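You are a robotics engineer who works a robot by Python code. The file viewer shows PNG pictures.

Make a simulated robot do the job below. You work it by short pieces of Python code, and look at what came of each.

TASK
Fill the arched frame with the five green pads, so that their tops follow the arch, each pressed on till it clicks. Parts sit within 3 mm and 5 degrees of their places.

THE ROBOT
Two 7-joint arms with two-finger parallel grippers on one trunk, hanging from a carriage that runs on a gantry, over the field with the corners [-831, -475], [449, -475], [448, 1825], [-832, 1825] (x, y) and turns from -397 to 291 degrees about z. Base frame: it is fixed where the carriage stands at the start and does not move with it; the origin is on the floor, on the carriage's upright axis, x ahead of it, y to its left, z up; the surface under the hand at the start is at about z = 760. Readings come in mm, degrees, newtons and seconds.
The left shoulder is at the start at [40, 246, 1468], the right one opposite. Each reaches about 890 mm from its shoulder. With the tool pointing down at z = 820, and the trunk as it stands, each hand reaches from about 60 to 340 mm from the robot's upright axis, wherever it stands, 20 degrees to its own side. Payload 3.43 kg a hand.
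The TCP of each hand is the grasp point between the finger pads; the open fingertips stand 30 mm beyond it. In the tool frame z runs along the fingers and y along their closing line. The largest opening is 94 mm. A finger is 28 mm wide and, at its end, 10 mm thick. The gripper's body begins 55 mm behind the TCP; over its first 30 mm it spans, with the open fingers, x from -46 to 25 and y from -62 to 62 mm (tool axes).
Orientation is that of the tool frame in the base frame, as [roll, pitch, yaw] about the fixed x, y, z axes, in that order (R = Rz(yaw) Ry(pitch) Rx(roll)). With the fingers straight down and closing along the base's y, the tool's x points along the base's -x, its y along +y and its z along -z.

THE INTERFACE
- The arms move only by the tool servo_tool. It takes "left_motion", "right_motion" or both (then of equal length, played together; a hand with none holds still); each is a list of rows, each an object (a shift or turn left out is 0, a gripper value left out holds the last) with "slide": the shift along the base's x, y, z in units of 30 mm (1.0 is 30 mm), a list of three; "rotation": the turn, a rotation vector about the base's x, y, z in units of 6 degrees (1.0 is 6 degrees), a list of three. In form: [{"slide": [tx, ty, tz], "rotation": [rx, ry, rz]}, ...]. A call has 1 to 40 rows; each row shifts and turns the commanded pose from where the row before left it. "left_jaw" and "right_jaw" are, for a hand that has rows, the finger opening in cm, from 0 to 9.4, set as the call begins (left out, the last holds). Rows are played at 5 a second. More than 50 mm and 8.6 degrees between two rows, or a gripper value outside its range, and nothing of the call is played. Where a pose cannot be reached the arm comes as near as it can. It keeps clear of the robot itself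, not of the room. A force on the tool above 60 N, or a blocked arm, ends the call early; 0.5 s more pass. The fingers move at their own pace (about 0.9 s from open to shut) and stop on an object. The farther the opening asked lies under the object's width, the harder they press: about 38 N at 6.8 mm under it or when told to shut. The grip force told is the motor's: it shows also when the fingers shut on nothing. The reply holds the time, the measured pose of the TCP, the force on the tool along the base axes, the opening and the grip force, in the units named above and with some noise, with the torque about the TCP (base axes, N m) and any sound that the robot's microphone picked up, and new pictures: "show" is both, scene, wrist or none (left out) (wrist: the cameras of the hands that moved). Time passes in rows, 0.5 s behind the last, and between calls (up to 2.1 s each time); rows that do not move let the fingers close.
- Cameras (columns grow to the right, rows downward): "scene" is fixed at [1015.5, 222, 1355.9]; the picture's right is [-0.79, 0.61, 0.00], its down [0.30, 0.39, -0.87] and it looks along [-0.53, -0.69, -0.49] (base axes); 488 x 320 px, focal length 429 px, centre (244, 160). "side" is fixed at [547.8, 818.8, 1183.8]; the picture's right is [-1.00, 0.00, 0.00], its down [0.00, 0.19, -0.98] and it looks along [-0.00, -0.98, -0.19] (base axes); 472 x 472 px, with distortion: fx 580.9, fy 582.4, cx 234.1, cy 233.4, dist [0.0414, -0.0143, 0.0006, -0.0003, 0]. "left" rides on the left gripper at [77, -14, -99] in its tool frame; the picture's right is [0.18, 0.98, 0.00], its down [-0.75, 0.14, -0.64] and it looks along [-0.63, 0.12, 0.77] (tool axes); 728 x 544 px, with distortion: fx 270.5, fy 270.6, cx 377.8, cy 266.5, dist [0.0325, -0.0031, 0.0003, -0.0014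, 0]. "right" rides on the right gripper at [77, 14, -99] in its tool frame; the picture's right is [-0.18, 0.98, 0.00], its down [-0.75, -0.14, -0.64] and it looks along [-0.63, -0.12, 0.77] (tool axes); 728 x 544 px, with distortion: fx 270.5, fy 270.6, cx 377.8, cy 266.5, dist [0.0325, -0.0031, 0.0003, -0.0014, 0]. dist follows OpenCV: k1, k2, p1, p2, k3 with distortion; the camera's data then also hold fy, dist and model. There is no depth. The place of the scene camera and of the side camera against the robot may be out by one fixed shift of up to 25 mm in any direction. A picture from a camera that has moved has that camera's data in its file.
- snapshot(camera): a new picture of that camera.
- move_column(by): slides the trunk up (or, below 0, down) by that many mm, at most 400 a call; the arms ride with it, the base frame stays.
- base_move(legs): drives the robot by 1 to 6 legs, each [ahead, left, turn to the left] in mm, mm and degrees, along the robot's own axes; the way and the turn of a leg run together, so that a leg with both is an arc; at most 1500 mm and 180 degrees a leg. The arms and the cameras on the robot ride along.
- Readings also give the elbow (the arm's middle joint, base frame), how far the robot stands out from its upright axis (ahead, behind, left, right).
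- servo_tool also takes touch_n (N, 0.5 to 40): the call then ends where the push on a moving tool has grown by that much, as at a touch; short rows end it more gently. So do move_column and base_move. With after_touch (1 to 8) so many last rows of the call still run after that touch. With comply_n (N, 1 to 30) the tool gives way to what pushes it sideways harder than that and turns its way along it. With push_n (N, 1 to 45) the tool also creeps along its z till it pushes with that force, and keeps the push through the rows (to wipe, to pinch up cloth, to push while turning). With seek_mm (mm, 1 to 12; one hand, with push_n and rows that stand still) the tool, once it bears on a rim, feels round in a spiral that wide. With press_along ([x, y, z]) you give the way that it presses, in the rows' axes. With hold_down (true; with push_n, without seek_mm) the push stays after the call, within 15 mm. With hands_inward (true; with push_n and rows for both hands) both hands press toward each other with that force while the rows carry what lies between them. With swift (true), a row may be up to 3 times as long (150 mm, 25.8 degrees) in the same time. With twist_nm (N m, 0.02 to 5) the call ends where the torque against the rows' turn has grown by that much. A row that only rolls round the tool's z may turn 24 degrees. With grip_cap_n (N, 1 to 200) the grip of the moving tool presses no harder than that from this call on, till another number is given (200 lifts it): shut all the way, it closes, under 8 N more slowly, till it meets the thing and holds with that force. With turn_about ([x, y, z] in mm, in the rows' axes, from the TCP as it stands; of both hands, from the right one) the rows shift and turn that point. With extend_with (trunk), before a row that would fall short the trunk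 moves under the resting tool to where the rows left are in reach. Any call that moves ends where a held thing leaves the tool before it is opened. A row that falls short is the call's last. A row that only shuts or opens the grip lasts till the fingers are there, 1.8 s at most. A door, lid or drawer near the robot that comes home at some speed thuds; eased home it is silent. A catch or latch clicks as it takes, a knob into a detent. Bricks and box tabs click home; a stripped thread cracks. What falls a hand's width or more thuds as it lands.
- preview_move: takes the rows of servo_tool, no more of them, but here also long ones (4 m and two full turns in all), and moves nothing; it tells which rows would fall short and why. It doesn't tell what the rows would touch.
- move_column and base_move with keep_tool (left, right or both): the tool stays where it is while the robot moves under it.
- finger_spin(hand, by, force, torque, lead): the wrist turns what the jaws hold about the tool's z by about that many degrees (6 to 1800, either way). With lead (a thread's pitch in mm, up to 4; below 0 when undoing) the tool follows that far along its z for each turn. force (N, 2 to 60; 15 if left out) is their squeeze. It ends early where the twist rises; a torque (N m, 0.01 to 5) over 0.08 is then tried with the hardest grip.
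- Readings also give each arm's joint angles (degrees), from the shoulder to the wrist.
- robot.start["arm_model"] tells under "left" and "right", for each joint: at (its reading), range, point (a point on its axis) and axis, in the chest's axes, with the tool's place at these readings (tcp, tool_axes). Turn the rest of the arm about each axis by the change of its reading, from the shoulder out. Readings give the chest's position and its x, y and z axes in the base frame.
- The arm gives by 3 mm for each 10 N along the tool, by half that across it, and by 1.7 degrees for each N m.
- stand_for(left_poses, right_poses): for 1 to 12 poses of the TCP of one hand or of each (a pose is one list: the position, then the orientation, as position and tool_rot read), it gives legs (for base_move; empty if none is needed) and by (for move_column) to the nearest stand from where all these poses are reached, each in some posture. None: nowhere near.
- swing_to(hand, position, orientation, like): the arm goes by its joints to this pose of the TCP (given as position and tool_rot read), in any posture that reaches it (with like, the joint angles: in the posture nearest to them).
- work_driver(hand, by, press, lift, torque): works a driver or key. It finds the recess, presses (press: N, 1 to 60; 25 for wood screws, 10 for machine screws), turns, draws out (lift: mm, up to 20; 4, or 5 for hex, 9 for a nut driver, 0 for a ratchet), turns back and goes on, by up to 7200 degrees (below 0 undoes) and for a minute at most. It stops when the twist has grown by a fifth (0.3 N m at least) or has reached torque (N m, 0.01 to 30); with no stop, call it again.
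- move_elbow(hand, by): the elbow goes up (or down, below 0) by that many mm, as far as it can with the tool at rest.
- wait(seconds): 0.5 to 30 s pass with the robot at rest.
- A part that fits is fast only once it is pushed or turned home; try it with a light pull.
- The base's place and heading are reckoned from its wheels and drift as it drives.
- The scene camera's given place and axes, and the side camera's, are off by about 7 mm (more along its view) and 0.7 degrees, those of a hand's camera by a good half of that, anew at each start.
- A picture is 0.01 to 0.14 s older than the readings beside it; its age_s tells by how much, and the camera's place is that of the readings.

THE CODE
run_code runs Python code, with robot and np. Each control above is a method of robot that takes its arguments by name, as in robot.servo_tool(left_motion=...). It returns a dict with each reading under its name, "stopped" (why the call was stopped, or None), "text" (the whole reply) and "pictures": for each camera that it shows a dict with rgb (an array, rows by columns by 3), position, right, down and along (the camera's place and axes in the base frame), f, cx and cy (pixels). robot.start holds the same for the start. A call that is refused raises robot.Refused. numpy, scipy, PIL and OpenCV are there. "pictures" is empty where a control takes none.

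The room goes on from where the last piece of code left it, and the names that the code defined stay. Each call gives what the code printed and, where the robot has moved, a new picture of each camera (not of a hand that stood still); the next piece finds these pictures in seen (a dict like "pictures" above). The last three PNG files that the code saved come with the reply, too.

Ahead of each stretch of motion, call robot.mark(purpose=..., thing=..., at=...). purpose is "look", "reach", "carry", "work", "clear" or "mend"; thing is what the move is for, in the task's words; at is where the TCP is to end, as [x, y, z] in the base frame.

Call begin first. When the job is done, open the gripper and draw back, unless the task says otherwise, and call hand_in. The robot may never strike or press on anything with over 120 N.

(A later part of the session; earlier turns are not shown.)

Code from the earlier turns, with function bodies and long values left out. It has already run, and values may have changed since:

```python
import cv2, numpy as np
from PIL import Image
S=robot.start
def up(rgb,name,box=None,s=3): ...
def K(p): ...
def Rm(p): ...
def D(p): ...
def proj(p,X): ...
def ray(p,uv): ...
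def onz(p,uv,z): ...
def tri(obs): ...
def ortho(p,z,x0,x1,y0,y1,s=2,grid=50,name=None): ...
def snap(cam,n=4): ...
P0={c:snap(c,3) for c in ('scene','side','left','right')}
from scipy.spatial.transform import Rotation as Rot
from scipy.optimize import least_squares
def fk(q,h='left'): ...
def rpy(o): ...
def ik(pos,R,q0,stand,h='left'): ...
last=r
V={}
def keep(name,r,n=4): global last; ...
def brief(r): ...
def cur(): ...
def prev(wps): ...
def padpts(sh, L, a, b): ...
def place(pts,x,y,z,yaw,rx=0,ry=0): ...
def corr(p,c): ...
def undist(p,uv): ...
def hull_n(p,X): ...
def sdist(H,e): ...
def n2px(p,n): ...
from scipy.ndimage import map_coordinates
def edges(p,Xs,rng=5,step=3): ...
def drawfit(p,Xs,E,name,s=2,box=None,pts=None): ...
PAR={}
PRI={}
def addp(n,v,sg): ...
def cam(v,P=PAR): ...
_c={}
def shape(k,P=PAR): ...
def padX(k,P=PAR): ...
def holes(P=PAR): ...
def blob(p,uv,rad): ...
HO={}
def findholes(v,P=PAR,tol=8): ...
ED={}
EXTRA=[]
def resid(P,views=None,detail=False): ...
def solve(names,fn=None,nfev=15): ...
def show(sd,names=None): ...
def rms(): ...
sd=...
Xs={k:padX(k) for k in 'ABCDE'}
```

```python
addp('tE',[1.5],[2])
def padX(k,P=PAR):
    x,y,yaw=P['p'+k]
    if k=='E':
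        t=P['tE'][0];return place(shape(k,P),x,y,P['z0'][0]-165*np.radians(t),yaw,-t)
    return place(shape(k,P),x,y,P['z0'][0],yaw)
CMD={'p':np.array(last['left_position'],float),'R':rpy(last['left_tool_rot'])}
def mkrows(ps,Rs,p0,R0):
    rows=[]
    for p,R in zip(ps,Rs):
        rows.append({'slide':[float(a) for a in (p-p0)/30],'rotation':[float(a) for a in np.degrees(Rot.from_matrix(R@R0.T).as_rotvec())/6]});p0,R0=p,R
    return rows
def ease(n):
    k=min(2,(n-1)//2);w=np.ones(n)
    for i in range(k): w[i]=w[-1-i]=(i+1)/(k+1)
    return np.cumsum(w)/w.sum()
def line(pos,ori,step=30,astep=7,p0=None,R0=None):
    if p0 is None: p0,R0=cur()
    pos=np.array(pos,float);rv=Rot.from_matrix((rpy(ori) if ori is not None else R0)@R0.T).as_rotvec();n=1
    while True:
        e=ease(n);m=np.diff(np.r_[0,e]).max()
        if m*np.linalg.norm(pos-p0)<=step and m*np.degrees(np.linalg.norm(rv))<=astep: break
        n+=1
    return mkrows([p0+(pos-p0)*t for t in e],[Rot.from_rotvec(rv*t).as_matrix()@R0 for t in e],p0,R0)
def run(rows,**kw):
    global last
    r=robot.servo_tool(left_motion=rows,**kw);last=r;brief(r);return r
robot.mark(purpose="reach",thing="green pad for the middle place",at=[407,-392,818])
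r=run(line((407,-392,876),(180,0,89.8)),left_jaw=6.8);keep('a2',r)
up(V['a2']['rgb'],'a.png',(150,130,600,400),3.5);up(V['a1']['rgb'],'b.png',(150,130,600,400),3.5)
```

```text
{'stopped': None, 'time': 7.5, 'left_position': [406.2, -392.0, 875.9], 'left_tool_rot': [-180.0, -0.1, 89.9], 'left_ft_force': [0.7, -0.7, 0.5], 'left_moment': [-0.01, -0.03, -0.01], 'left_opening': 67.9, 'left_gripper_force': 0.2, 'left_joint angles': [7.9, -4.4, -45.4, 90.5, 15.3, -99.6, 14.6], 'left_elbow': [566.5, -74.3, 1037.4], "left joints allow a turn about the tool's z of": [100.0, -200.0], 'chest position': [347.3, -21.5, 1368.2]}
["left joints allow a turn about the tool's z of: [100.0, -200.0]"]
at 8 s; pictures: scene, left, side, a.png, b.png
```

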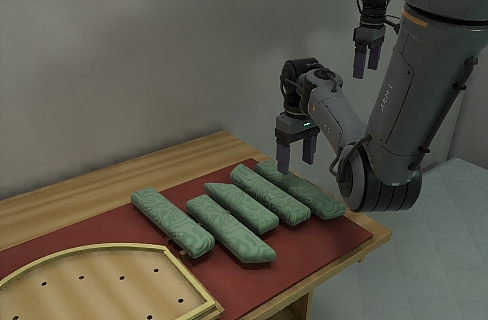

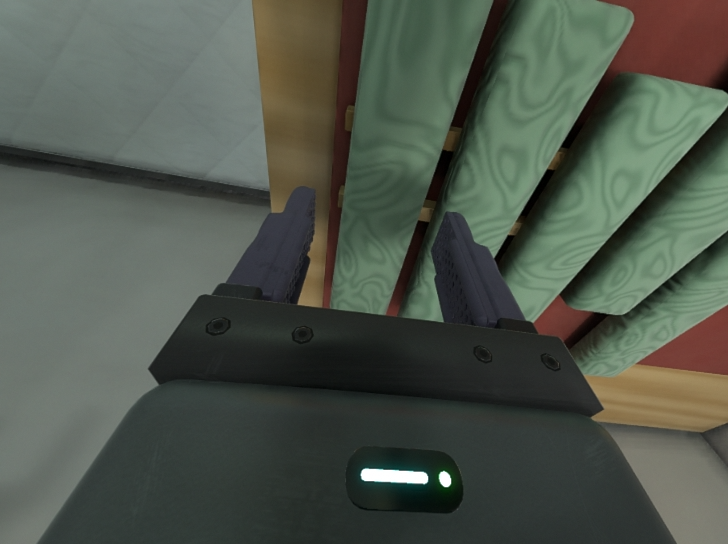

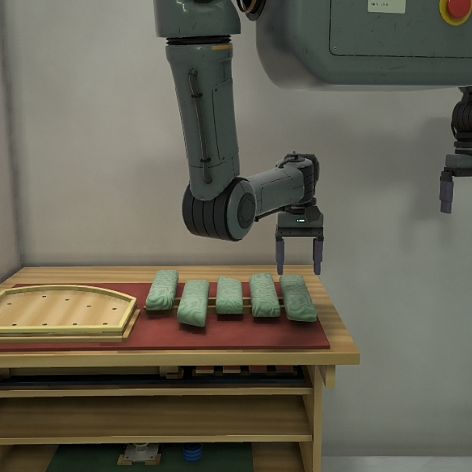

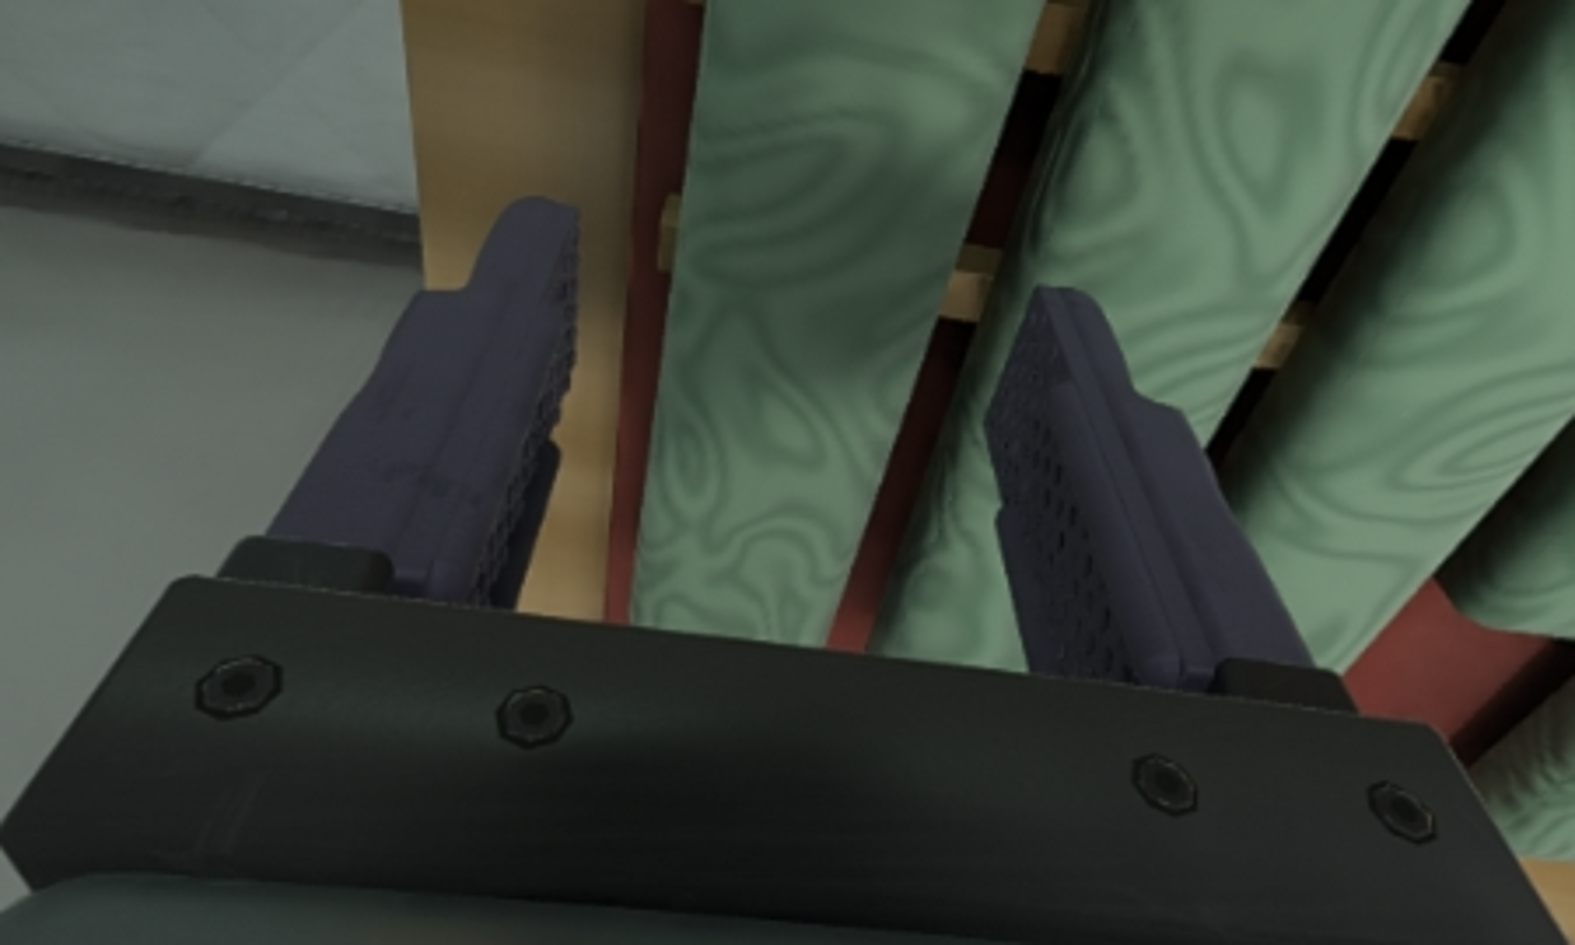

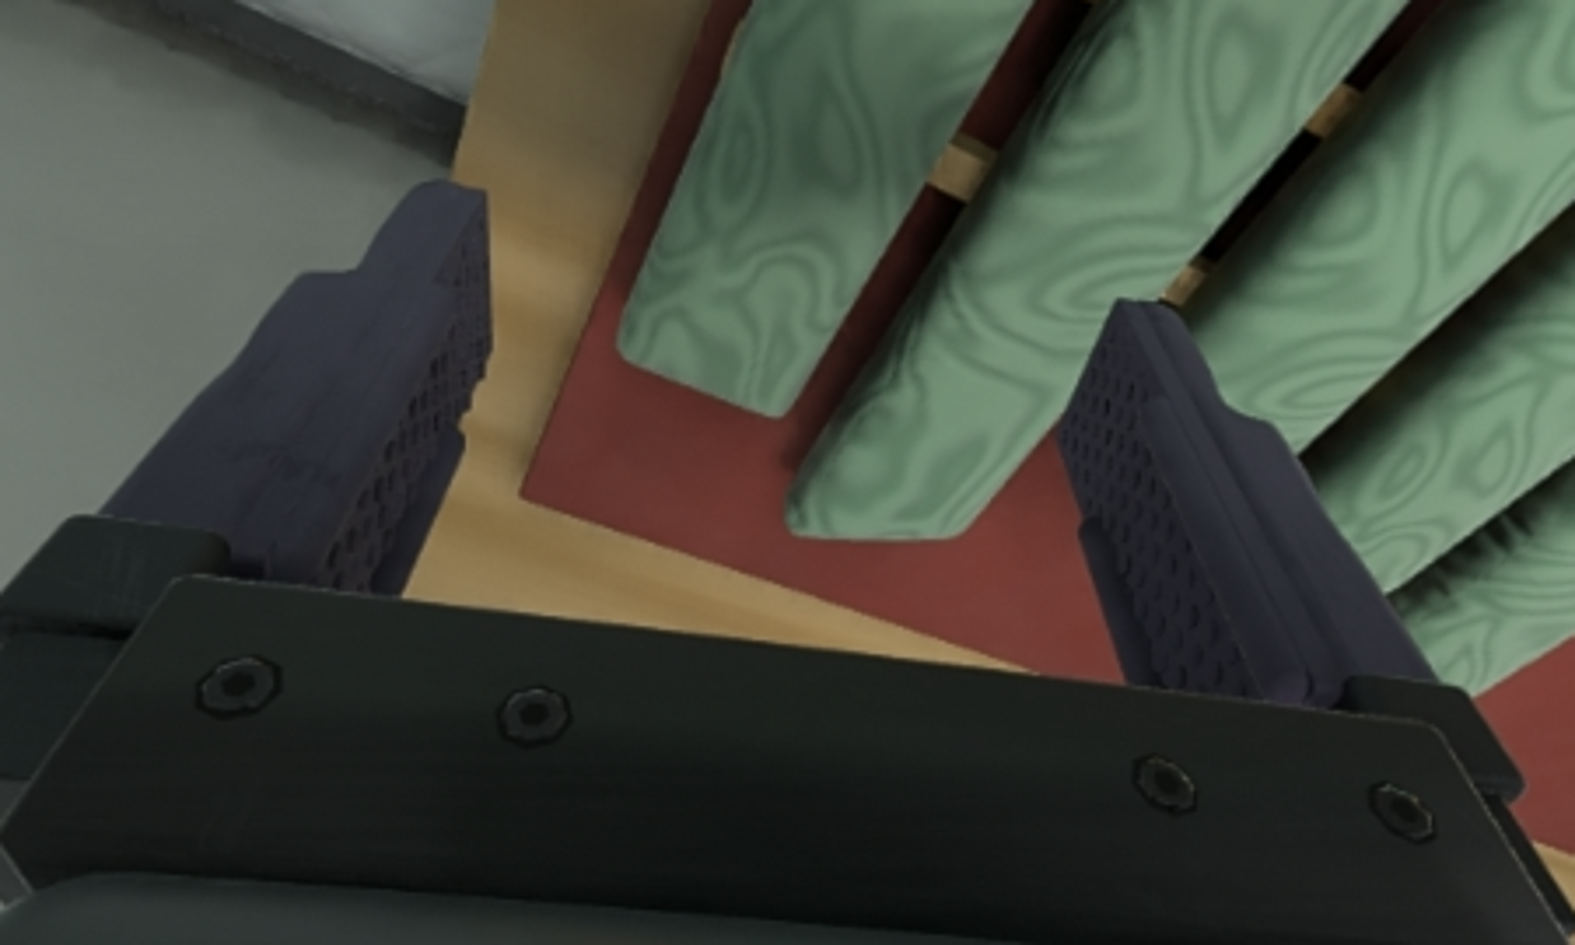

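```python
def toolcam(v,P=PAR):
    st=V[v]['st'];R=rpy(st['left_tool_rot']);p=dict(V[v]);p['position']=R.T@(p['position']-st['left_position'])
    for k in('right','down','along'):p[k]=R.T@p[k]
    return p
for v in('a0','a1','a2'): t=toolcam(v);print(np.round(t['position'],2).tolist(),np.round(Rm(t),4).tolist())
TC=toolcam('a2')
addp('tip',[9,30,0],[4,1,.7])
TIPS=[(94.1,1,-1,(288.6,183.8),.6),(94.1,1,1,(468.6,214.4),.6),(67.9,1,-1,(314.6,188.9),.6),(67.9,1,1,(445.8,211.2),.6),(67.9,-1,1,(430.9,249.5),2),(94.1,-1,1,(452.1,251.8),2),(94.1,-1,-1,(290,228),3)]
def ftip(P,det):
    p=corr(TC,P['cl']);x,z,e=P['tip'];r=np.array([(proj(p,[sx*x,sy*(o/2+e),z])-u)/s for o,sx,sy,u,s in TIPS]).ravel();det['tip']=r;return r
EXTRA=[ftip]
def addview(v,pads='ABCDE',rg=6):
    if 'v_'+v not in PAR: addp('v_'+v,[0]*6,[.4,.4,.4,.06,.06,.06])
    ED[v]=edges(cam(v),{k:padX(k) for k in pads},rg,4) if pads else {}
addview('a2',rg=8)
sd=solve(list(PAR))
for v in V: ED[v]=edges(cam(v),{k:padX(k) for k in 'ABCDE'},3,4 if v[0]=='a' else 3)
sd=solve(list(PAR));show(sd);rms();print(ftip(PAR,{}))
drawfit(cam('a2'),{k:padX(k) for k in 'ABCDE'},ED['a2'],'a.png',3,(250,0,728,400))
```

```text
[76.92, -12.44, -98.46] [[0.1844, 0.9829, 0.0009], [-0.7547, 0.1422, -0.6404], [-0.6295, 0.1175, 0.768]]
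[76.19, -15.03, -99.66] [[0.1835, 0.983, 0.001], [-0.7553, 0.1418, -0.6398], [-0.6292, 0.1166, 0.7685]]
[76.45, -14.13, -99.57] [[0.1855, 0.9826, 0.0009], [-0.7538, 0.1429, -0.6414], [-0.6304, 0.1183, 0.7672]]
sh [57.24, 29.46, 15.72, 14.16, 3.06, 2.21, 3.88] +- [0.29, 1.1, 1.91, 1.18, 1.62, 1.34, 0.27]
z0 [773.23] +- [1.89]
gA [262.88, 0.24, -2.88] +- [1.11, 0.01, 0.71]
pA [409.44, -505.71, 179.63] +- [0.5, 1.11, 0.13]
gB [249.32, -0.46, -2.9] +- [1.05, 0.02, 0.84]
pB [485.98, -288.98, -0.12] +- [0.65, 0.88, 0.15]
gC [192.45, 0.95, -2.83] +- [1.0, 0.02, 0.88]
pC [561.93, -309.84, -0.3] +- [0.97, 0.91, 0.24]
gD [238.89, 0.59, -2.93] +- [1.08, 0.02, 0.79]
pD [636.99, -484.33, 179.74] +- [1.25, 1.26, 0.26]
gE [266.19, -0.11, -2.95] +- [1.33, 0.02, 0.85]
pE [718.9, -595.95, 182.11] +- [1.53, 1.68, 0.27]
cl [0.61, 0.97, 3.79, -0.21, -0.39, 0.26] +- [0.33, 0.76, 1.46, 0.11, 0.11, 0.11]
v_scene [-16.7, 19.04, -13.88, 0.45, -0.05, -0.06] +- [2.91, 3.0, 3.69, 0.16, 0.17, 0.12]
v_side [-18.26, 23.73, -17.2, 0.1, 0.59, 0.19] +- [3.01, 3.07, 4.6, 0.12, 0.13, 0.07]
v_r0 [-2.57, 1.85, -2.54, 0.06, -0.43, 0.4] +- [2.09, 1.54, 1.5, 0.16, 0.24, 0.17]
v_l0 [4.67, -0.78, 1.77, -0.28, -0.2, 0.1] +- [1.53, 1.44, 1.35, 0.19, 0.14, 0.12]
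v_a0 [0.02, 0.58, 0.2, -0.12, -0.01, 0.05] +- [0.24, 0.27, 0.27, 0.04, 0.04, 0.04]
v_a1 [0.65, -0.65, 0.73, -0.0, 0.05, -0.03] +- [0.23, 0.25, 0.24, 0.04, 0.04, 0.04]
F [807.2, -257.55, 772.74, -0.32, 58.99] +- [1.6, 1.34, 1.77, 0.15, 0.25]
hd [92.38, 112.64, 158.5, 183.92, 132.7] +- [0.55, 0.62, 0.8, 0.95, 0.89]
tE [1.61] +- [0.2]
tip [11.97, 29.44, -0.48] +- [0.47, 0.94, 0.42]
v_a2 [-1.36, 0.48, -1.46, 0.15, -0.09, -0.03] +- [0.3, 0.33, 0.31, 0.05, 0.05, 0.05]
{'a0_h': 0.08, 'a0_A': 0.22, 'a0_B': 0.29, 'a0_C': 0.29, 'a0_D': 0.25, 'a0_E': 0.19, 'a1_h': 0.1, 'a1_A': 0.36, 'a1_B': 0.8, 'a1_C': 0.46, 'a1_D': 0.4, 'a1_E': 0.21, 'scene_h': 0.07, 'scene_A': 0.26, 'scene_B': 0.2, 'scene_C': 0.2, 'scene_D': 0.29, 'scene_E': 0.27, 'side_h': 0.11, 'side_A': 0.32, 'side_B': 0.4, 'side_C': 0.27, 'side_D': 0.28, 'side_E': 0.35, 'r0_A': 0.17, 'r0_B': 0.3, 'r0_C': 0.2, 'r0_D': 0.3, 'r0_E': 0.14, 'l0_A': 0.2, 'l0_B': 0.31, 'l0_C': 0.22, 'l0_D': 0.49, 'l0_E': 0.13, 'a2_A': 1.68, 'a2_B': 1.12, 'a2_C': 0.28, 'a2_D': 1.35, 'a2_E': 0.4, 'tip': 0.74}
[-1.3  0.2  1.   0.5  1.1 -0.3 -0.8 -0.7  0.2 -1.   0.4 -0.5 -0.2 -0.7]
at 8 s; pictures: a.png
```

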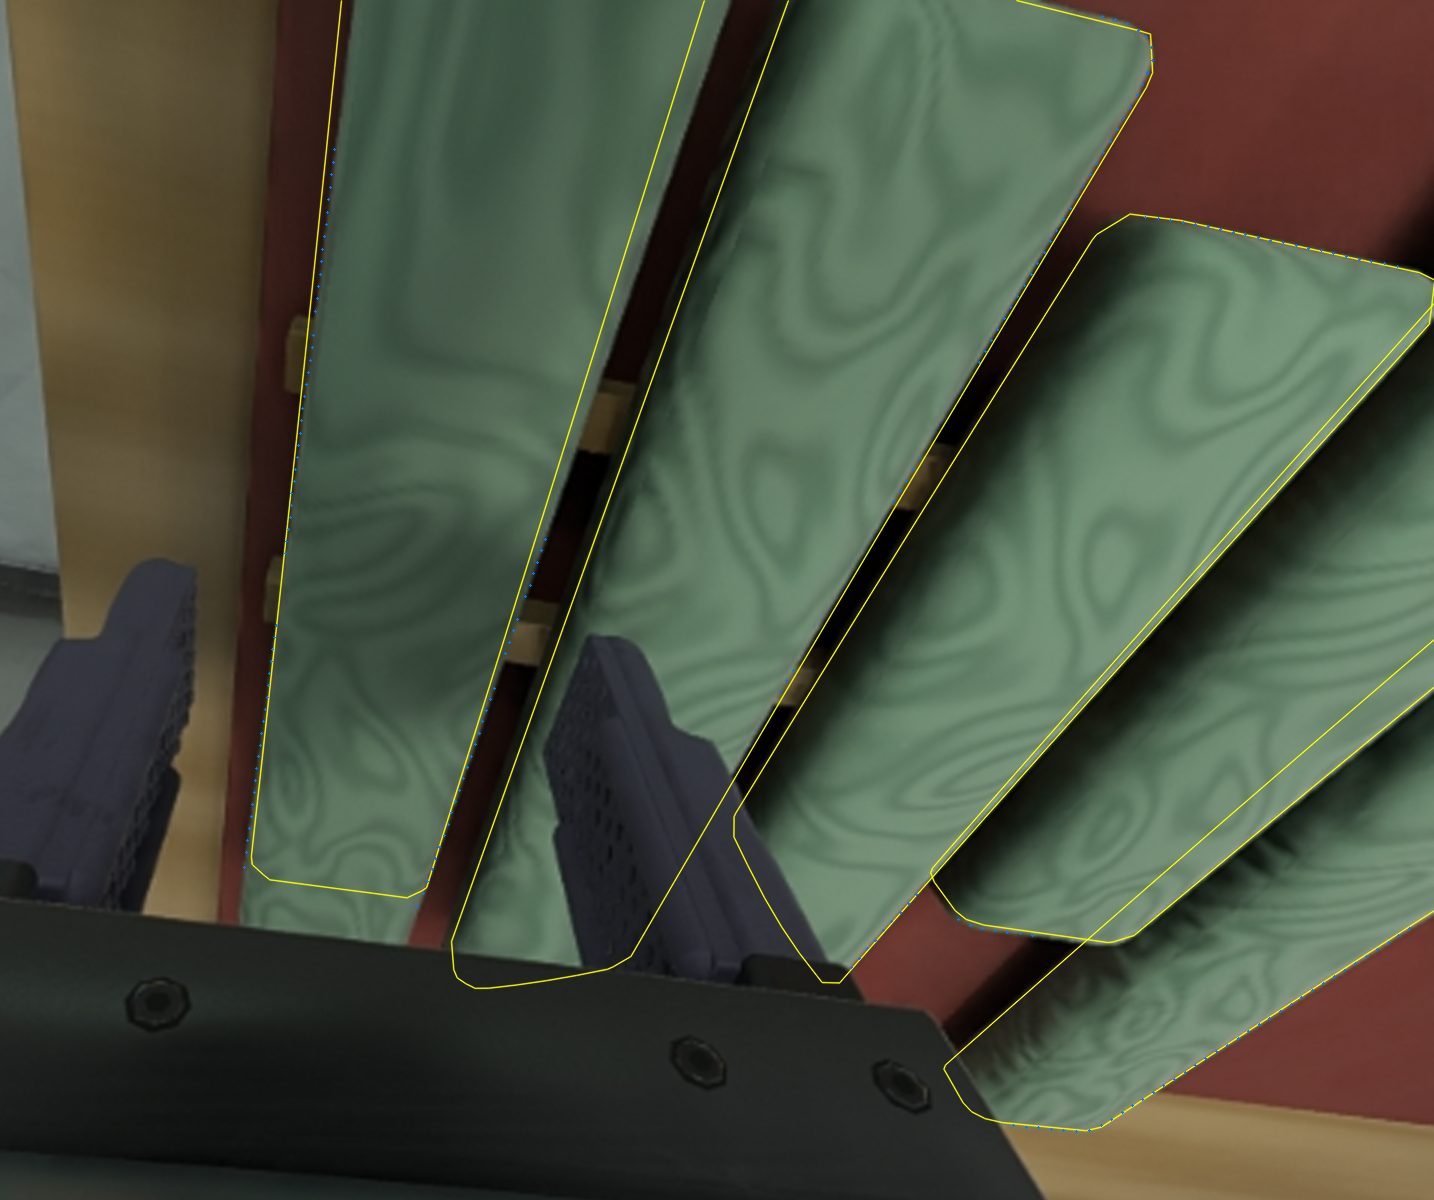

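```python
V['scene2']=snap('scene',3);V['side2']=snap('side',3)
def pair(a,b,box,s,name):
    ims=[np.array(Image.fromarray(x['rgb']).crop(box).resize(((box[2]-box[0])*s,(box[3]-box[1])*s),Image.BICUBIC)) for x in(a,b)]
    d=np.clip(np.abs(ims[0].astype(int)-ims[1])*4,0,255).astype(np.uint8);Image.fromarray(np.hstack(ims+[d])).save(name)
pair(V['scene'],V['scene2'],(200,130,380,260),3,'a.png');pair(V['side'],V['side2'],(230,230,340,340),5,'b.png')
```

```text
at 8 s; pictures: a.png, b.png
```

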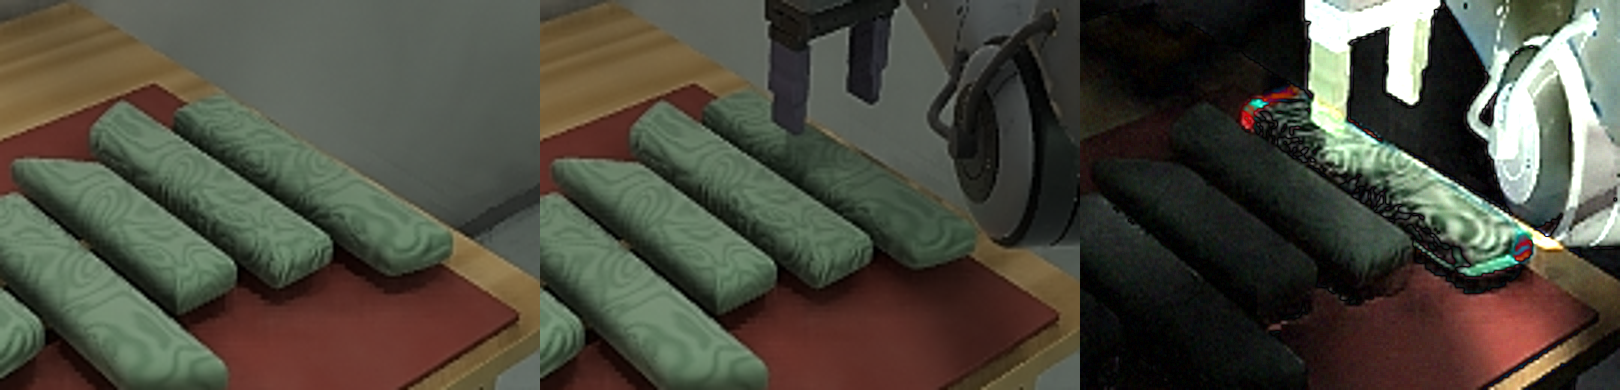

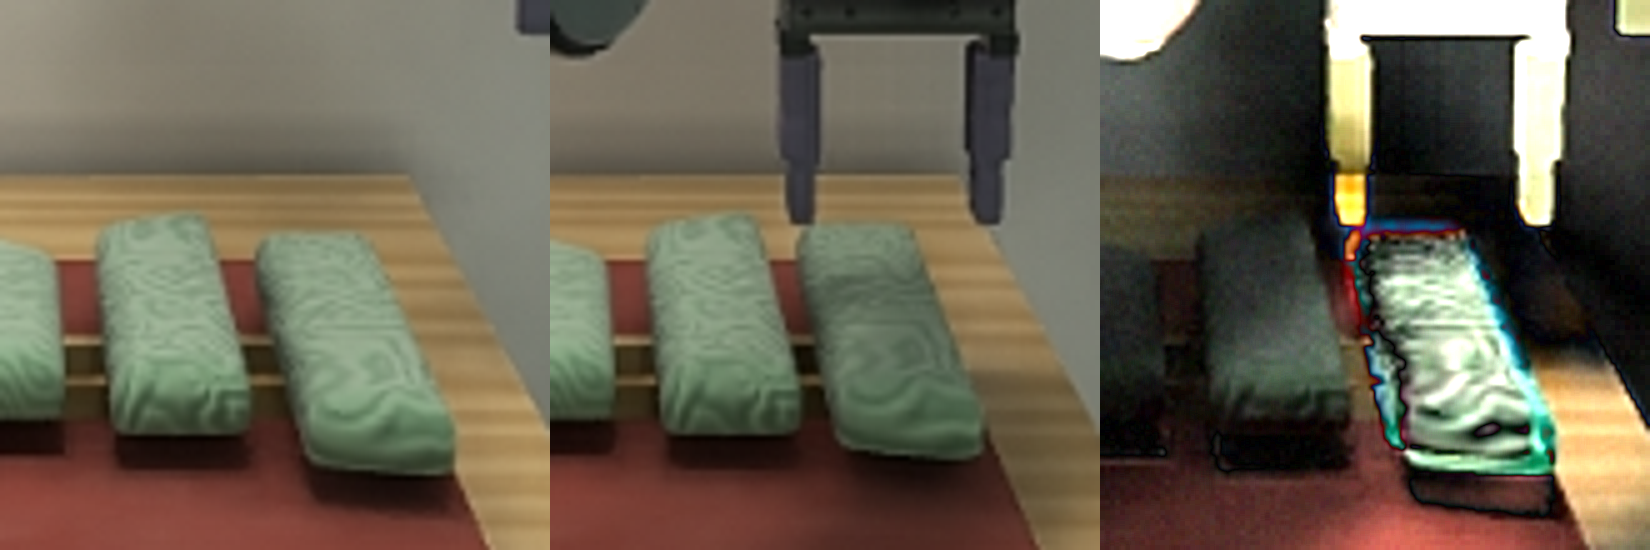

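```python
for i in range(3):
    p=robot.snapshot(camera='left')['pictures']['left'];print(p['position'].tolist(),p['right'].tolist(),p['along'].tolist())
print(seen['left']['position'].tolist())
V['s']=dict(S['pictures']['left']);V['s']['st']=S;t=toolcam('s');print(t['position'].tolist(),P0['left']['position'].tolist());del V['s']
def padX(k,P=PAR):
    q=P['p'+k]
    if k=='E':
        t=P['tE'][0];return place(shape(k,P),q[0],q[1],P['z0'][0]-165*np.radians(t),q[2],-t)
    if len(q)==6: return place(shape(k[0],P),*q)
    return place(shape(k[0],P),q[0],q[1],P['z0'][0],q[2])
def resid(P,views=None,detail=False):
    out=[];det={};Xs={}
    for v in views or V:
        if v not in HO and v not in ED: continue
        p=cam(v,P)
        if HO.get(v):
            ii=list(HO[v]);r=(proj(p,holes(P)[ii])-np.array([HO[v][i] for i in ii])).ravel();out.append(r/.2);det[v+'_h']=r
        for k,e in ED.get(v,{}).items():
            if k not in Xs: Xs[k]=padX(k,P)
            r=sdist(hull_n(p,Xs[k]),e)*p['f'];out.append(r/1.2);det[v+'_'+k]=r
    for f in EXTRA: out.append(f(P,det))
    return det if detail else np.concatenate(out)
addp('pA2',[411,-520,179.5],[20,20,3])
VP={v:list('ABCDE') for v in V}
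for v in('a2','scene2','side2'):VP[v]=['A2']+list('BCDE')
def reedge(vs,rg=3):
    for v in vs: ED[v]=edges(cam(v),{k:padX(k) for k in VP[v]},rg,3 if v[0]=='s' else 4)
reedge(['a2'],7);reedge(['scene2','side2'],4);solve(['pA2']);reedge(V);solve(list(PAR));reedge(V)
sd=solve(list(PAR));show(sd);rms()
drawfit(cam('a2'),{k:padX(k) for k in VP['a2']},ED['a2'],'a.png',3,(250,0,728,400))
```

```text
[392.2, -315.7, 975.6] [0.9829, 0.1838, -0.0006] [0.1172, -0.6293, -0.7683]
[392.2, -315.7, 975.6] [0.9829, 0.1838, -0.0006] [0.1172, -0.6293, -0.7683]
[392.2, -315.7, 975.6] [0.9829, 0.1838, -0.0006] [0.1172, -0.6293, -0.7683]
[392.2, -315.7, 975.6]
[77.39999999999998, -14.925269631964214, -100.1262019973453] [310.3, -72.5, 1134.4]
sh [56.13, 28.94, 13.19, 12.37, 3.49, 5.2, 3.67] +- [0.29, 0.96, 1.69, 1.04, 1.36, 1.13, 0.24]
z0 [781.82] +- [1.85]
gA [256.9, 0.24, -3.03] +- [1.07, 0.02, 0.75]
pA [406.9, -499.9, 179.77] +- [0.5, 1.11, 0.14]
gB [243.66, -0.45, -3.07] +- [1.05, 0.02, 0.86]
pB [482.15, -288.37, -0.28] +- [0.64, 0.87, 0.15]
gC [187.86, 0.94, -2.98] +- [0.97, 0.03, 0.89]
pC [556.18, -308.55, -0.28] +- [0.91, 0.9, 0.22]
gD [232.31, 0.59, -3.09] +- [1.08, 0.02, 0.8]
pD [629.65, -477.82, 179.86] +- [1.18, 1.26, 0.22]
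gE [259.99, -0.1, -3.12] +- [1.33, 0.02, 0.79]
pE [710.5, -587.59, 182.34] +- [1.48, 1.69, 0.22]
cl [0.71, 0.03, 0.12, -0.44, -0.38, 0.26] +- [0.32, 0.74, 1.45, 0.1, 0.11, 0.11]
v_scene [-10.86, 9.48, 1.16, 0.28, -0.03, -0.19] +- [2.94, 2.52, 3.56, 0.13, 0.17, 0.11]
v_side [-9.45, 18.39, 3.43, 0.11, 0.46, 0.28] +- [2.95, 3.24, 4.49, 0.13, 0.13, 0.07]
v_r0 [0.92, 0.89, -3.83, 0.02, -0.26, 0.35] +- [2.13, 1.42, 1.5, 0.15, 0.25, 0.18]
v_l0 [-0.31, 0.34, 1.68, -0.05, 0.02, 0.05] +- [1.51, 1.5, 1.41, 0.19, 0.15, 0.13]
v_a0 [-0.32, 0.23, 0.13, -0.04, -0.05, 0.0] +- [0.24, 0.27, 0.27, 0.04, 0.04, 0.04]
v_a1 [0.19, -0.29, -0.19, 0.03, 0.04, -0.02] +- [0.23, 0.25, 0.24, 0.04, 0.04, 0.04]
F [796.39, -257.46, 782.17, -0.23, 57.91] +- [1.62, 1.32, 1.76, 0.15, 0.24]
hd [90.32, 110.21, 155.22, 180.2, 130.14] +- [0.53, 0.61, 0.77, 0.92, 0.86]
tE [1.75] +- [0.17]
tip [12.92, 30.18, 0.48] +- [0.44, 0.94, 0.41]
v_a2 [0.26, 0.02, 0.07, 0.01, 0.0, 0.03] +- [0.31, 0.32, 0.31, 0.05, 0.05, 0.05]
pA2 [409.07, -514.07, 178.53] +- [0.54, 1.55, 0.15]
{'a0_h': 0.07, 'a0_A': 0.16, 'a0_B': 0.26, 'a0_C': 0.28, 'a0_D': 0.25, 'a0_E': 0.19, 'a1_h': 0.02, 'a1_A': 0.15, 'a1_B': 0.29, 'a1_C': 0.33, 'a1_D': 0.09, 'a1_E': 0.16, 'scene_h': 0.07, 'scene_A': 0.27, 'scene_B': 0.18, 'scene_C': 0.21, 'scene_D': 0.17, 'scene_E': 0.19, 'side_h': 0.13, 'side_A': 0.27, 'side_B': 0.3, 'side_C': 0.25, 'side_D': 0.25, 'side_E': 0.25, 'r0_A': 0.18, 'r0_B': 0.18, 'r0_C': 0.11, 'r0_D': 0.17, 'r0_E': 0.14, 'l0_A': 0.21, 'l0_B': 0.18, 'l0_C': 0.28, 'l0_D': 0.22, 'l0_E': 0.12, 'a2_A2': 0.28, 'a2_B': 0.36, 'a2_C': 0.21, 'a2_D': 0.19, 'a2_E': 0.11, 'scene2_A2': 0.7, 'scene2_B': 0.16, 'scene2_C': 0.17, 'scene2_D': 0.16, 'scene2_E': 0.16, 'side2_A2': 0.46, 'side2_B': 0.25, 'side2_C': 0.27, 'side2_D': 0.24, 'side2_E': 0.28, 'tip': 0.4}
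at 8 s; pictures: a.png
```

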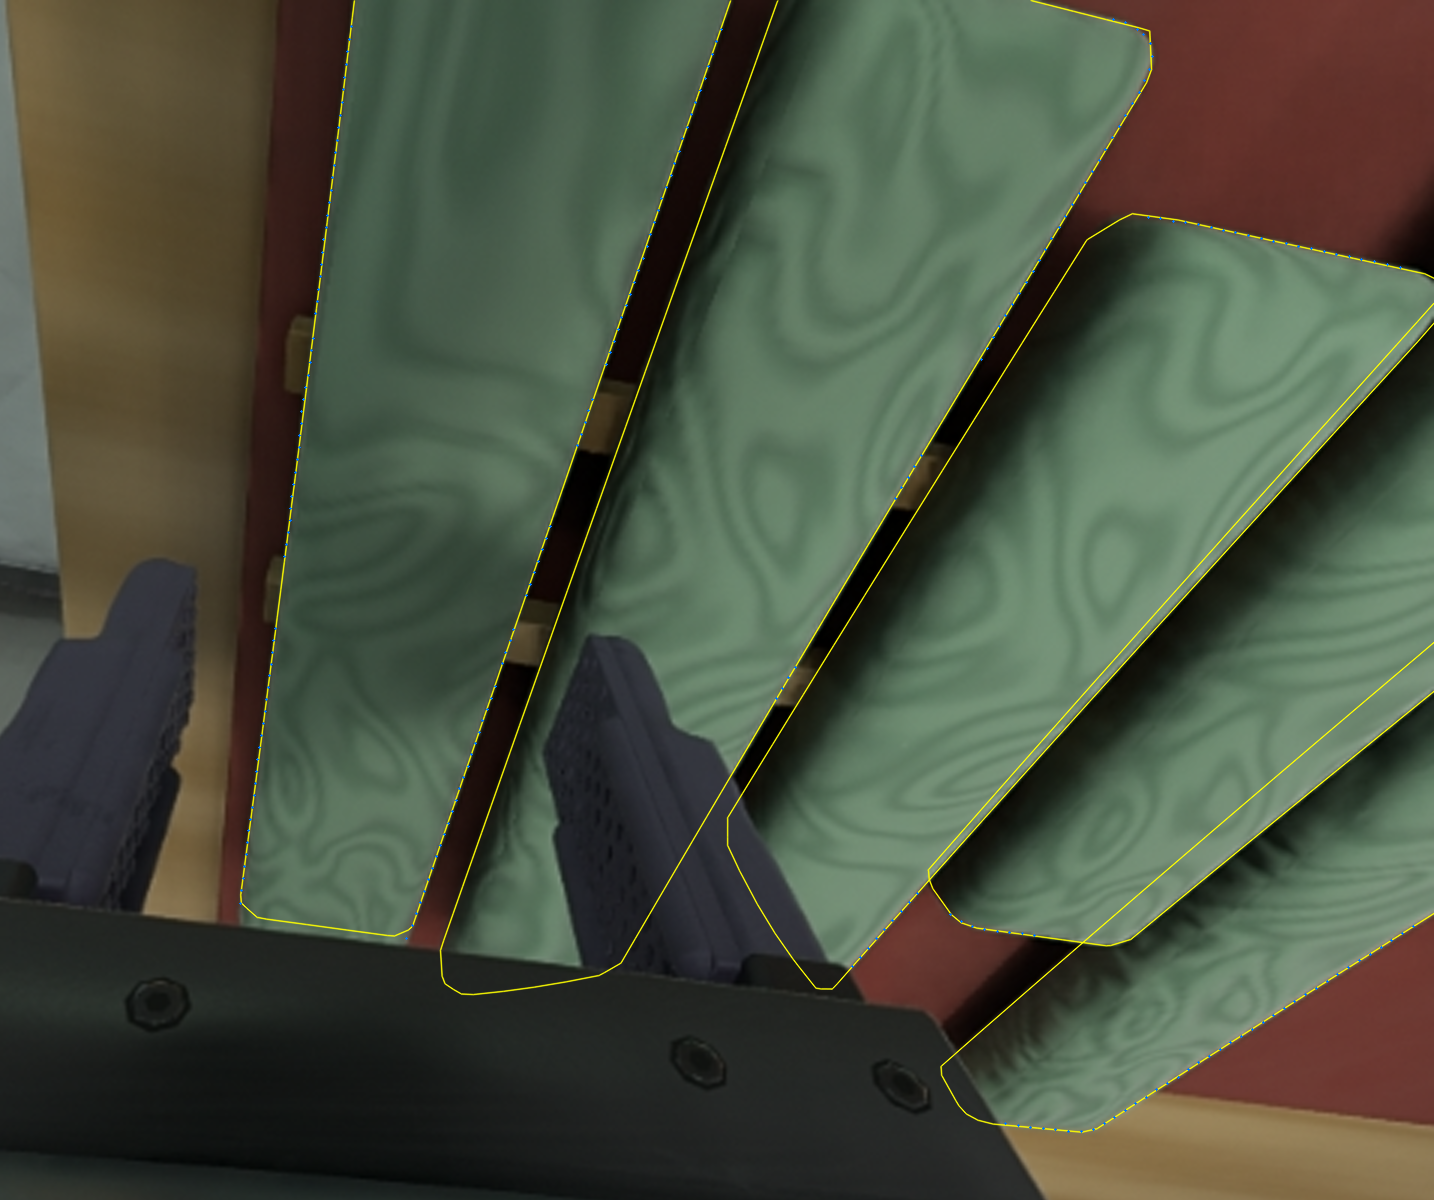

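```python
def pose(k,P=PAR):
    q=P['p'+k]
    if k=='E':
        t=P['tE'][0];return np.array([q[0],q[1],P['z0'][0]-165*np.radians(t)]),rpy([-t,0,q[2]])
    if len(q)==6: return np.array(q[:3]),rpy([q[4],q[5],q[3]])
    return np.array([q[0],q[1],P['z0'][0]]),rpy([0,0,q[2]])
RES=.5;UU=np.arange(-24,24.01,RES);SS=np.arange(0,270,RES)
def rect(v,k):
    p=cam(v);t,R=pose(k);w,T,rx,rz=PAR['sh'][:4];L,a,b=PAR['g'+k[0]];U,Sg=np.meshgrid(UU,SS)
    d=np.minimum(np.minimum(w/2-abs(U),Sg),(L+a*U+b*U*U/1000-Sg)/np.hypot(1,a));e=np.clip(1-d/rx,0,1)
    X=np.stack([U,-Sg,T-rz+rz*np.sqrt(1-e*e)],-1)@R.T+t;uv=proj(p,X).astype(np.float32)
    im=cv2.remap(p['rgb'].astype(np.float32),uv[...,0],uv[...,1],cv2.INTER_CUBIC)
    ok=(im[...,1]>im[...,0]*1.08+2)&(im[...,1]>im[...,2]*1.05)&(im[...,1]>48)&(d>2)
    g=np.log(np.maximum(im@np.float32([.3,.59,.11]),1));m=ok.astype(np.float32)
    bl=lambda s:cv2.GaussianBlur(g*m,(0,0),s)/(cv2.GaussianBlur(m,(0,0),s)+1e-6)
    return (bl(1.8)-bl(8))*m,ok,uv,im
TX={}  # (pad letter, anchor) -> {(view,key):uv}
REF={}
def match(v,k,sr=(8,16),thr=.85):
    h,ok,uv,_=rect(v,k);hr,okr=REF[k[0]];n=0;sh=[];r=18
    for key in list(TX):
        if key[0]==k[0]: TX[key].pop((v,k),None)
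    for i in range(36,len(SS)-36,24):
        for j in(36,60):
            if not okr[i-r:i+r+1,j-r:j+r+1].all(): continue
            T_=hr[i-r:i+r+1,j-r:j+r+1];gy,gx=np.gradient(T_);ev=np.linalg.eigvalsh([[(gx*gx).sum(),(gx*gy).sum()],[(gx*gy).sum(),(gy*gy).sum()]])
            if ev[0]<.2*ev[1]: continue
            i0=max(0,i-r-sr[1]);j0=j-r-sr[0];c=cv2.matchTemplate(h[i0:i+r+sr[1]+1,j0:j+r+sr[0]+1],T_,cv2.TM_CCOEFF_NORMED)
            a,b=np.unravel_index(c.argmax(),c.shape)
            if c.max()<thr or a in(0,c.shape[0]-1) or b in(0,c.shape[1]-1): continue
            if not ok[i0+a:i0+a+2*r+1,j0+b:j0+b+2*r+1].all(): continue
            q=c[a-1:a+2,b-1:b+2].astype(float);g=np.array([q[2,1]-q[0,1],q[1,2]-q[1,0]])/2;x=(q[2,2]+q[0,0]-q[0,2]-q[2,0])/4
            d=-np.linalg.solve([[q[2,1]+q[0,1]-2*q[1,1],x],[x,q[1,2]+q[1,0]-2*q[1,1]]],g)
            if abs(d).max()>1.2: continue
            ii,jj=i0+a+r+d[0],j0+b+r+d[1]
            u=[map_coordinates(uv[...,m],[[ii],[jj]],order=1)[0] for m in(0,1)]
            TX.setdefault((k[0],i,j),{})[(v,k)]=np.r_[undist(V[v],u)[0],1];sh.append(((jj-j)*RES,(ii-i)*RES))
    return len(sh),(np.round(np.median(sh,0),1).tolist() if sh else None)
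def packtx():
    global TXP,TXK
    TXK=[a for a in TX if len(TX[a])>=2];TXP={}
    for n,a in enumerate(TXK):
        for vk,d in TX[a].items(): TXP.setdefault(vk,[]).append((n,d/np.linalg.norm(d)))
    TXP={vk:(np.array([x[0] for x in l]),np.array([x[1] for x in l])) for vk,l in TXP.items()}
def ftex(P,det):
    global TXX
    cs={v:cam(v,P) for v in {a for a,b in TXP}};ps={k:pose(k,P) for k in {b for a,b in TXP}};I=[];O=[];Dd=[]
    for (v,k),(ii,d) in TXP.items():
        t,R=ps[k];I.append(ii);O.append(np.tile((cs[v]['position']-t)@R,(len(ii),1)));Dd.append(d@Rm(cs[v])@R)
    I=np.concatenate(I);O=np.vstack(O);Dd=np.vstack(Dd);X0=np.array([(UU[j],-SS[i],P['sh'][1]-.3) for _,i,j in TXK])
    sg=np.hypot(.25,.4*np.linalg.norm(X0[I]-O,axis=1)/270);M=(np.eye(3)-Dd[:,:,None]*Dd[:,None,:])/sg[:,None,None]**2
    A=np.zeros((len(TXK),3,3));b=np.zeros((len(TXK),3));np.add.at(A,I,M);np.add.at(b,I,np.einsum('nij,nj->ni',M,O))
    A[:,2,2]+=1/.8**2;b[:,2]+=X0[:,2]/.8**2;X=np.linalg.solve(A,b[...,None])[...,0];TXX=X
    r=np.einsum('nij,nj->ni',M,X[I]-O)*sg[:,None];det['tex']=r;det['texz']=X[:,2]-X0[:,2];return np.r_[r.ravel(),(X[:,2]-X0[:,2])/.8]
for k,v in dict(A='a1',B='a1',C='a1',D='a0',E='a0').items(): REF[k]=rect(v,k)[:2]
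for v in('a0','a1','a2','r0','l0'):
    print(v,[(k,match(v,k,(8,24))) for k in VP[v] if k[0] in 'ABC'])
packtx();EXTRA=[ftip,ftex]
q=PAR['pA2'];addp('pA2',[q[0],q[1],782,q[2],0,0],[20,20,3,3,2,.3])
solve(['pA2']);reedge(V);sd=solve(list(PAR));show(sd);rms()
Image.fromarray(np.hstack([np.clip(rect(v,k)[3],0,255).astype(np.uint8) for v in('a0','a1','a2','r0') for k in VP[v][:3]])).save('a.png')
```

```text
a0 [('A', (9, [0.2, 0.4])), ('B', (14, [-0.2, -0.2])), ('C', (6, [-0.2, -0.2]))]
a1 [('A', (9, [-0.0, -0.0])), ('B', (14, [0.0, -0.0])), ('C', (7, [-0.0, -0.0]))]
a2 [('A2', (9, [-0.2, -10.6])), ('B', (9, [-0.1, 0.2])), ('C', (6, [-0.0, 0.1]))]
r0 [('A', (9, [0.2, 0.4])), ('B', (14, [-0.3, -0.3])), ('C', (2, [-0.2, -0.1]))]
l0 [('A', (4, [-0.4, 0.1])), ('B', (11, [0.3, 0.3])), ('C', (6, [-0.2, 0.3]))]
sh [56.07, 29.61, 15.01, 13.05, 3.71, 5.15, 3.7] +- [0.27, 0.81, 1.07, 0.68, 1.32, 1.12, 0.24]
z0 [782.23] +- [1.57]
gA [256.66, 0.23, -3.16] +- [1.01, 0.02, 0.75]
pA [406.85, -499.71, 179.79] +- [0.48, 1.03, 0.14]
gB [243.41, -0.45, -3.07] +- [0.99, 0.02, 0.86]
pB [481.93, -288.49, -0.25] +- [0.6, 0.84, 0.15]
gC [187.82, 0.94, -2.95] +- [0.95, 0.02, 0.88]
pC [555.9, -308.6, -0.28] +- [0.86, 0.88, 0.22]
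gD [232.0, 0.59, -3.06] +- [1.01, 0.02, 0.8]
pD [629.28, -477.67, 179.91] +- [1.12, 1.19, 0.22]
gE [259.58, -0.1, -3.11] +- [1.26, 0.02, 0.79]
pE [709.83, -587.22, 182.33] +- [1.39, 1.6, 0.22]
cl [0.72, -0.1, 0.16, -0.48, -0.38, 0.24] +- [0.32, 0.71, 1.34, 0.09, 0.11, 0.11]
v_scene [-11.32, 9.88, 1.95, 0.34, 0.02, -0.24] +- [3.0, 2.38, 3.46, 0.13, 0.18, 0.11]
v_side [-9.42, 17.63, 5.55, 0.1, 0.46, 0.18] +- [3.1, 2.86, 4.31, 0.12, 0.14, 0.06]
v_r0 [0.81, 1.42, -3.55, 0.09, -0.23, 0.31] +- [1.67, 1.41, 1.41, 0.16, 0.21, 0.16]
v_l0 [-0.61, 0.28, 1.85, 0.01, -0.01, 0.03] +- [1.4, 1.28, 1.25, 0.17, 0.13, 0.11]
v_a0 [-0.31, 0.3, 0.18, -0.03, -0.06, -0.02] +- [0.24, 0.26, 0.26, 0.04, 0.04, 0.04]
v_a1 [0.19, -0.31, -0.24, 0.03, 0.04, -0.02] +- [0.22, 0.24, 0.24, 0.04, 0.04, 0.04]
F [795.65, -257.58, 782.55, -0.2, 57.81] +- [1.51, 1.29, 1.55, 0.15, 0.23]
hd [90.18, 110.05, 154.99, 179.93, 129.92] +- [0.51, 0.59, 0.75, 0.89, 0.85]
tE [1.76] +- [0.17]
tip [12.93, 30.23, 0.48] +- [0.44, 0.92, 0.39]
v_a2 [0.23, -0.08, 0.05, -0.0, 0.01, 0.07] +- [0.3, 0.31, 0.31, 0.05, 0.05, 0.05]
pA2 [408.88, -524.1, 782.18, 178.54, 0.05, -0.02] +- [0.55, 1.17, 1.59, 0.15, 0.21, 0.28]
{'a0_h': 0.08, 'a0_A': 0.19, 'a0_B': 0.24, 'a0_C': 0.27, 'a0_D': 0.24, 'a0_E': 0.18, 'a1_h': 0.02, 'a1_A': 0.15, 'a1_B': 0.3, 'a1_C': 0.32, 'a1_D': 0.06, 'a1_E': 0.17, 'scene_h': 0.08, 'scene_A': 0.29, 'scene_B': 0.2, 'scene_C': 0.25, 'scene_D': 0.19, 'scene_E': 0.22, 'side_h': 0.12, 'side_A': 0.26, 'side_B': 0.34, 'side_C': 0.23, 'side_D': 0.25, 'side_E': 0.27, 'r0_A': 0.19, 'r0_B': 0.18, 'r0_C': 0.12, 'r0_D': 0.16, 'r0_E': 0.14, 'l0_A': 0.26, 'l0_B': 0.19, 'l0_C': 0.25, 'l0_D': 0.28, 'l0_E': 0.1, 'a2_A2': 0.18, 'a2_B': 0.35, 'a2_C': 0.22, 'a2_D': 0.25, 'a2_E': 0.11, 'scene2_A2': 2.78, 'scene2_B': 0.15, 'scene2_C': 0.21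, 'scene2_D': 0.17, 'scene2_E': 0.18, 'side2_A2': 0.59, 'side2_B': 0.27, 'side2_C': 0.24, 'side2_D': 0.24, 'side2_E': 0.31, 'tip': 0.4, 'tex': 0.15, 'texz': 0.07}
at 8 s; pictures: a.png
```

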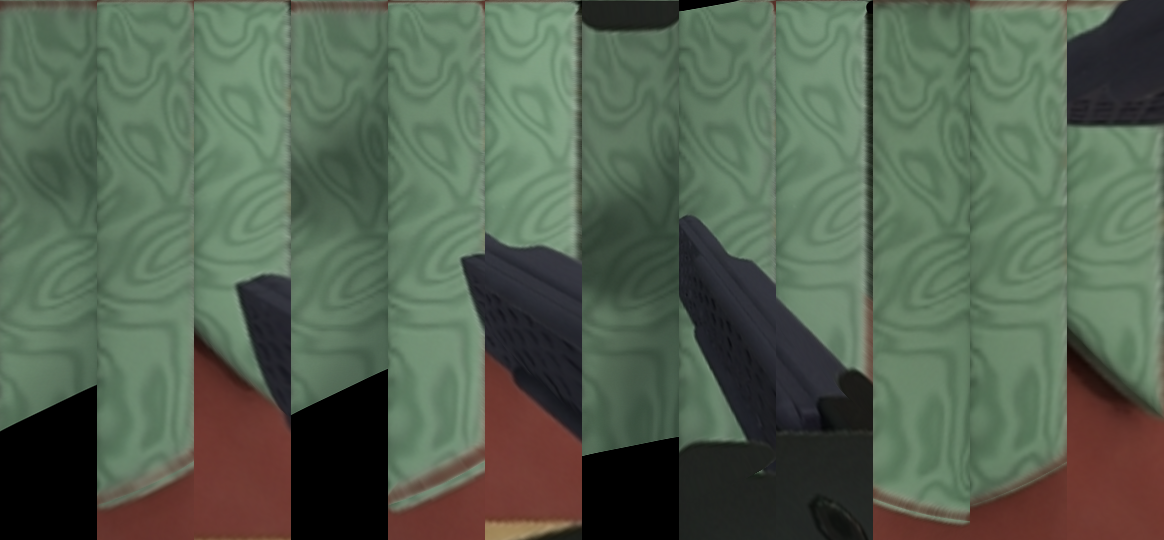

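```python
reedge(['scene2','side2'],3)
drawfit(cam('scene2'),{k:padX(k) for k in VP['a2']},ED['scene2'],'a.png',9,(220,145,365,240))
drawfit(cam('side2'),{k:padX(k) for k in VP['a2']},ED['side2'],'b.png',10,(240,255,335,335))
print(np.abs(snap('left')['rgb'].astype(int)-V['a2']['rgb'])[20:280,340:440].mean())
```

```text
1.3368461538461538
at 8 s; pictures: a.png, b.png
```

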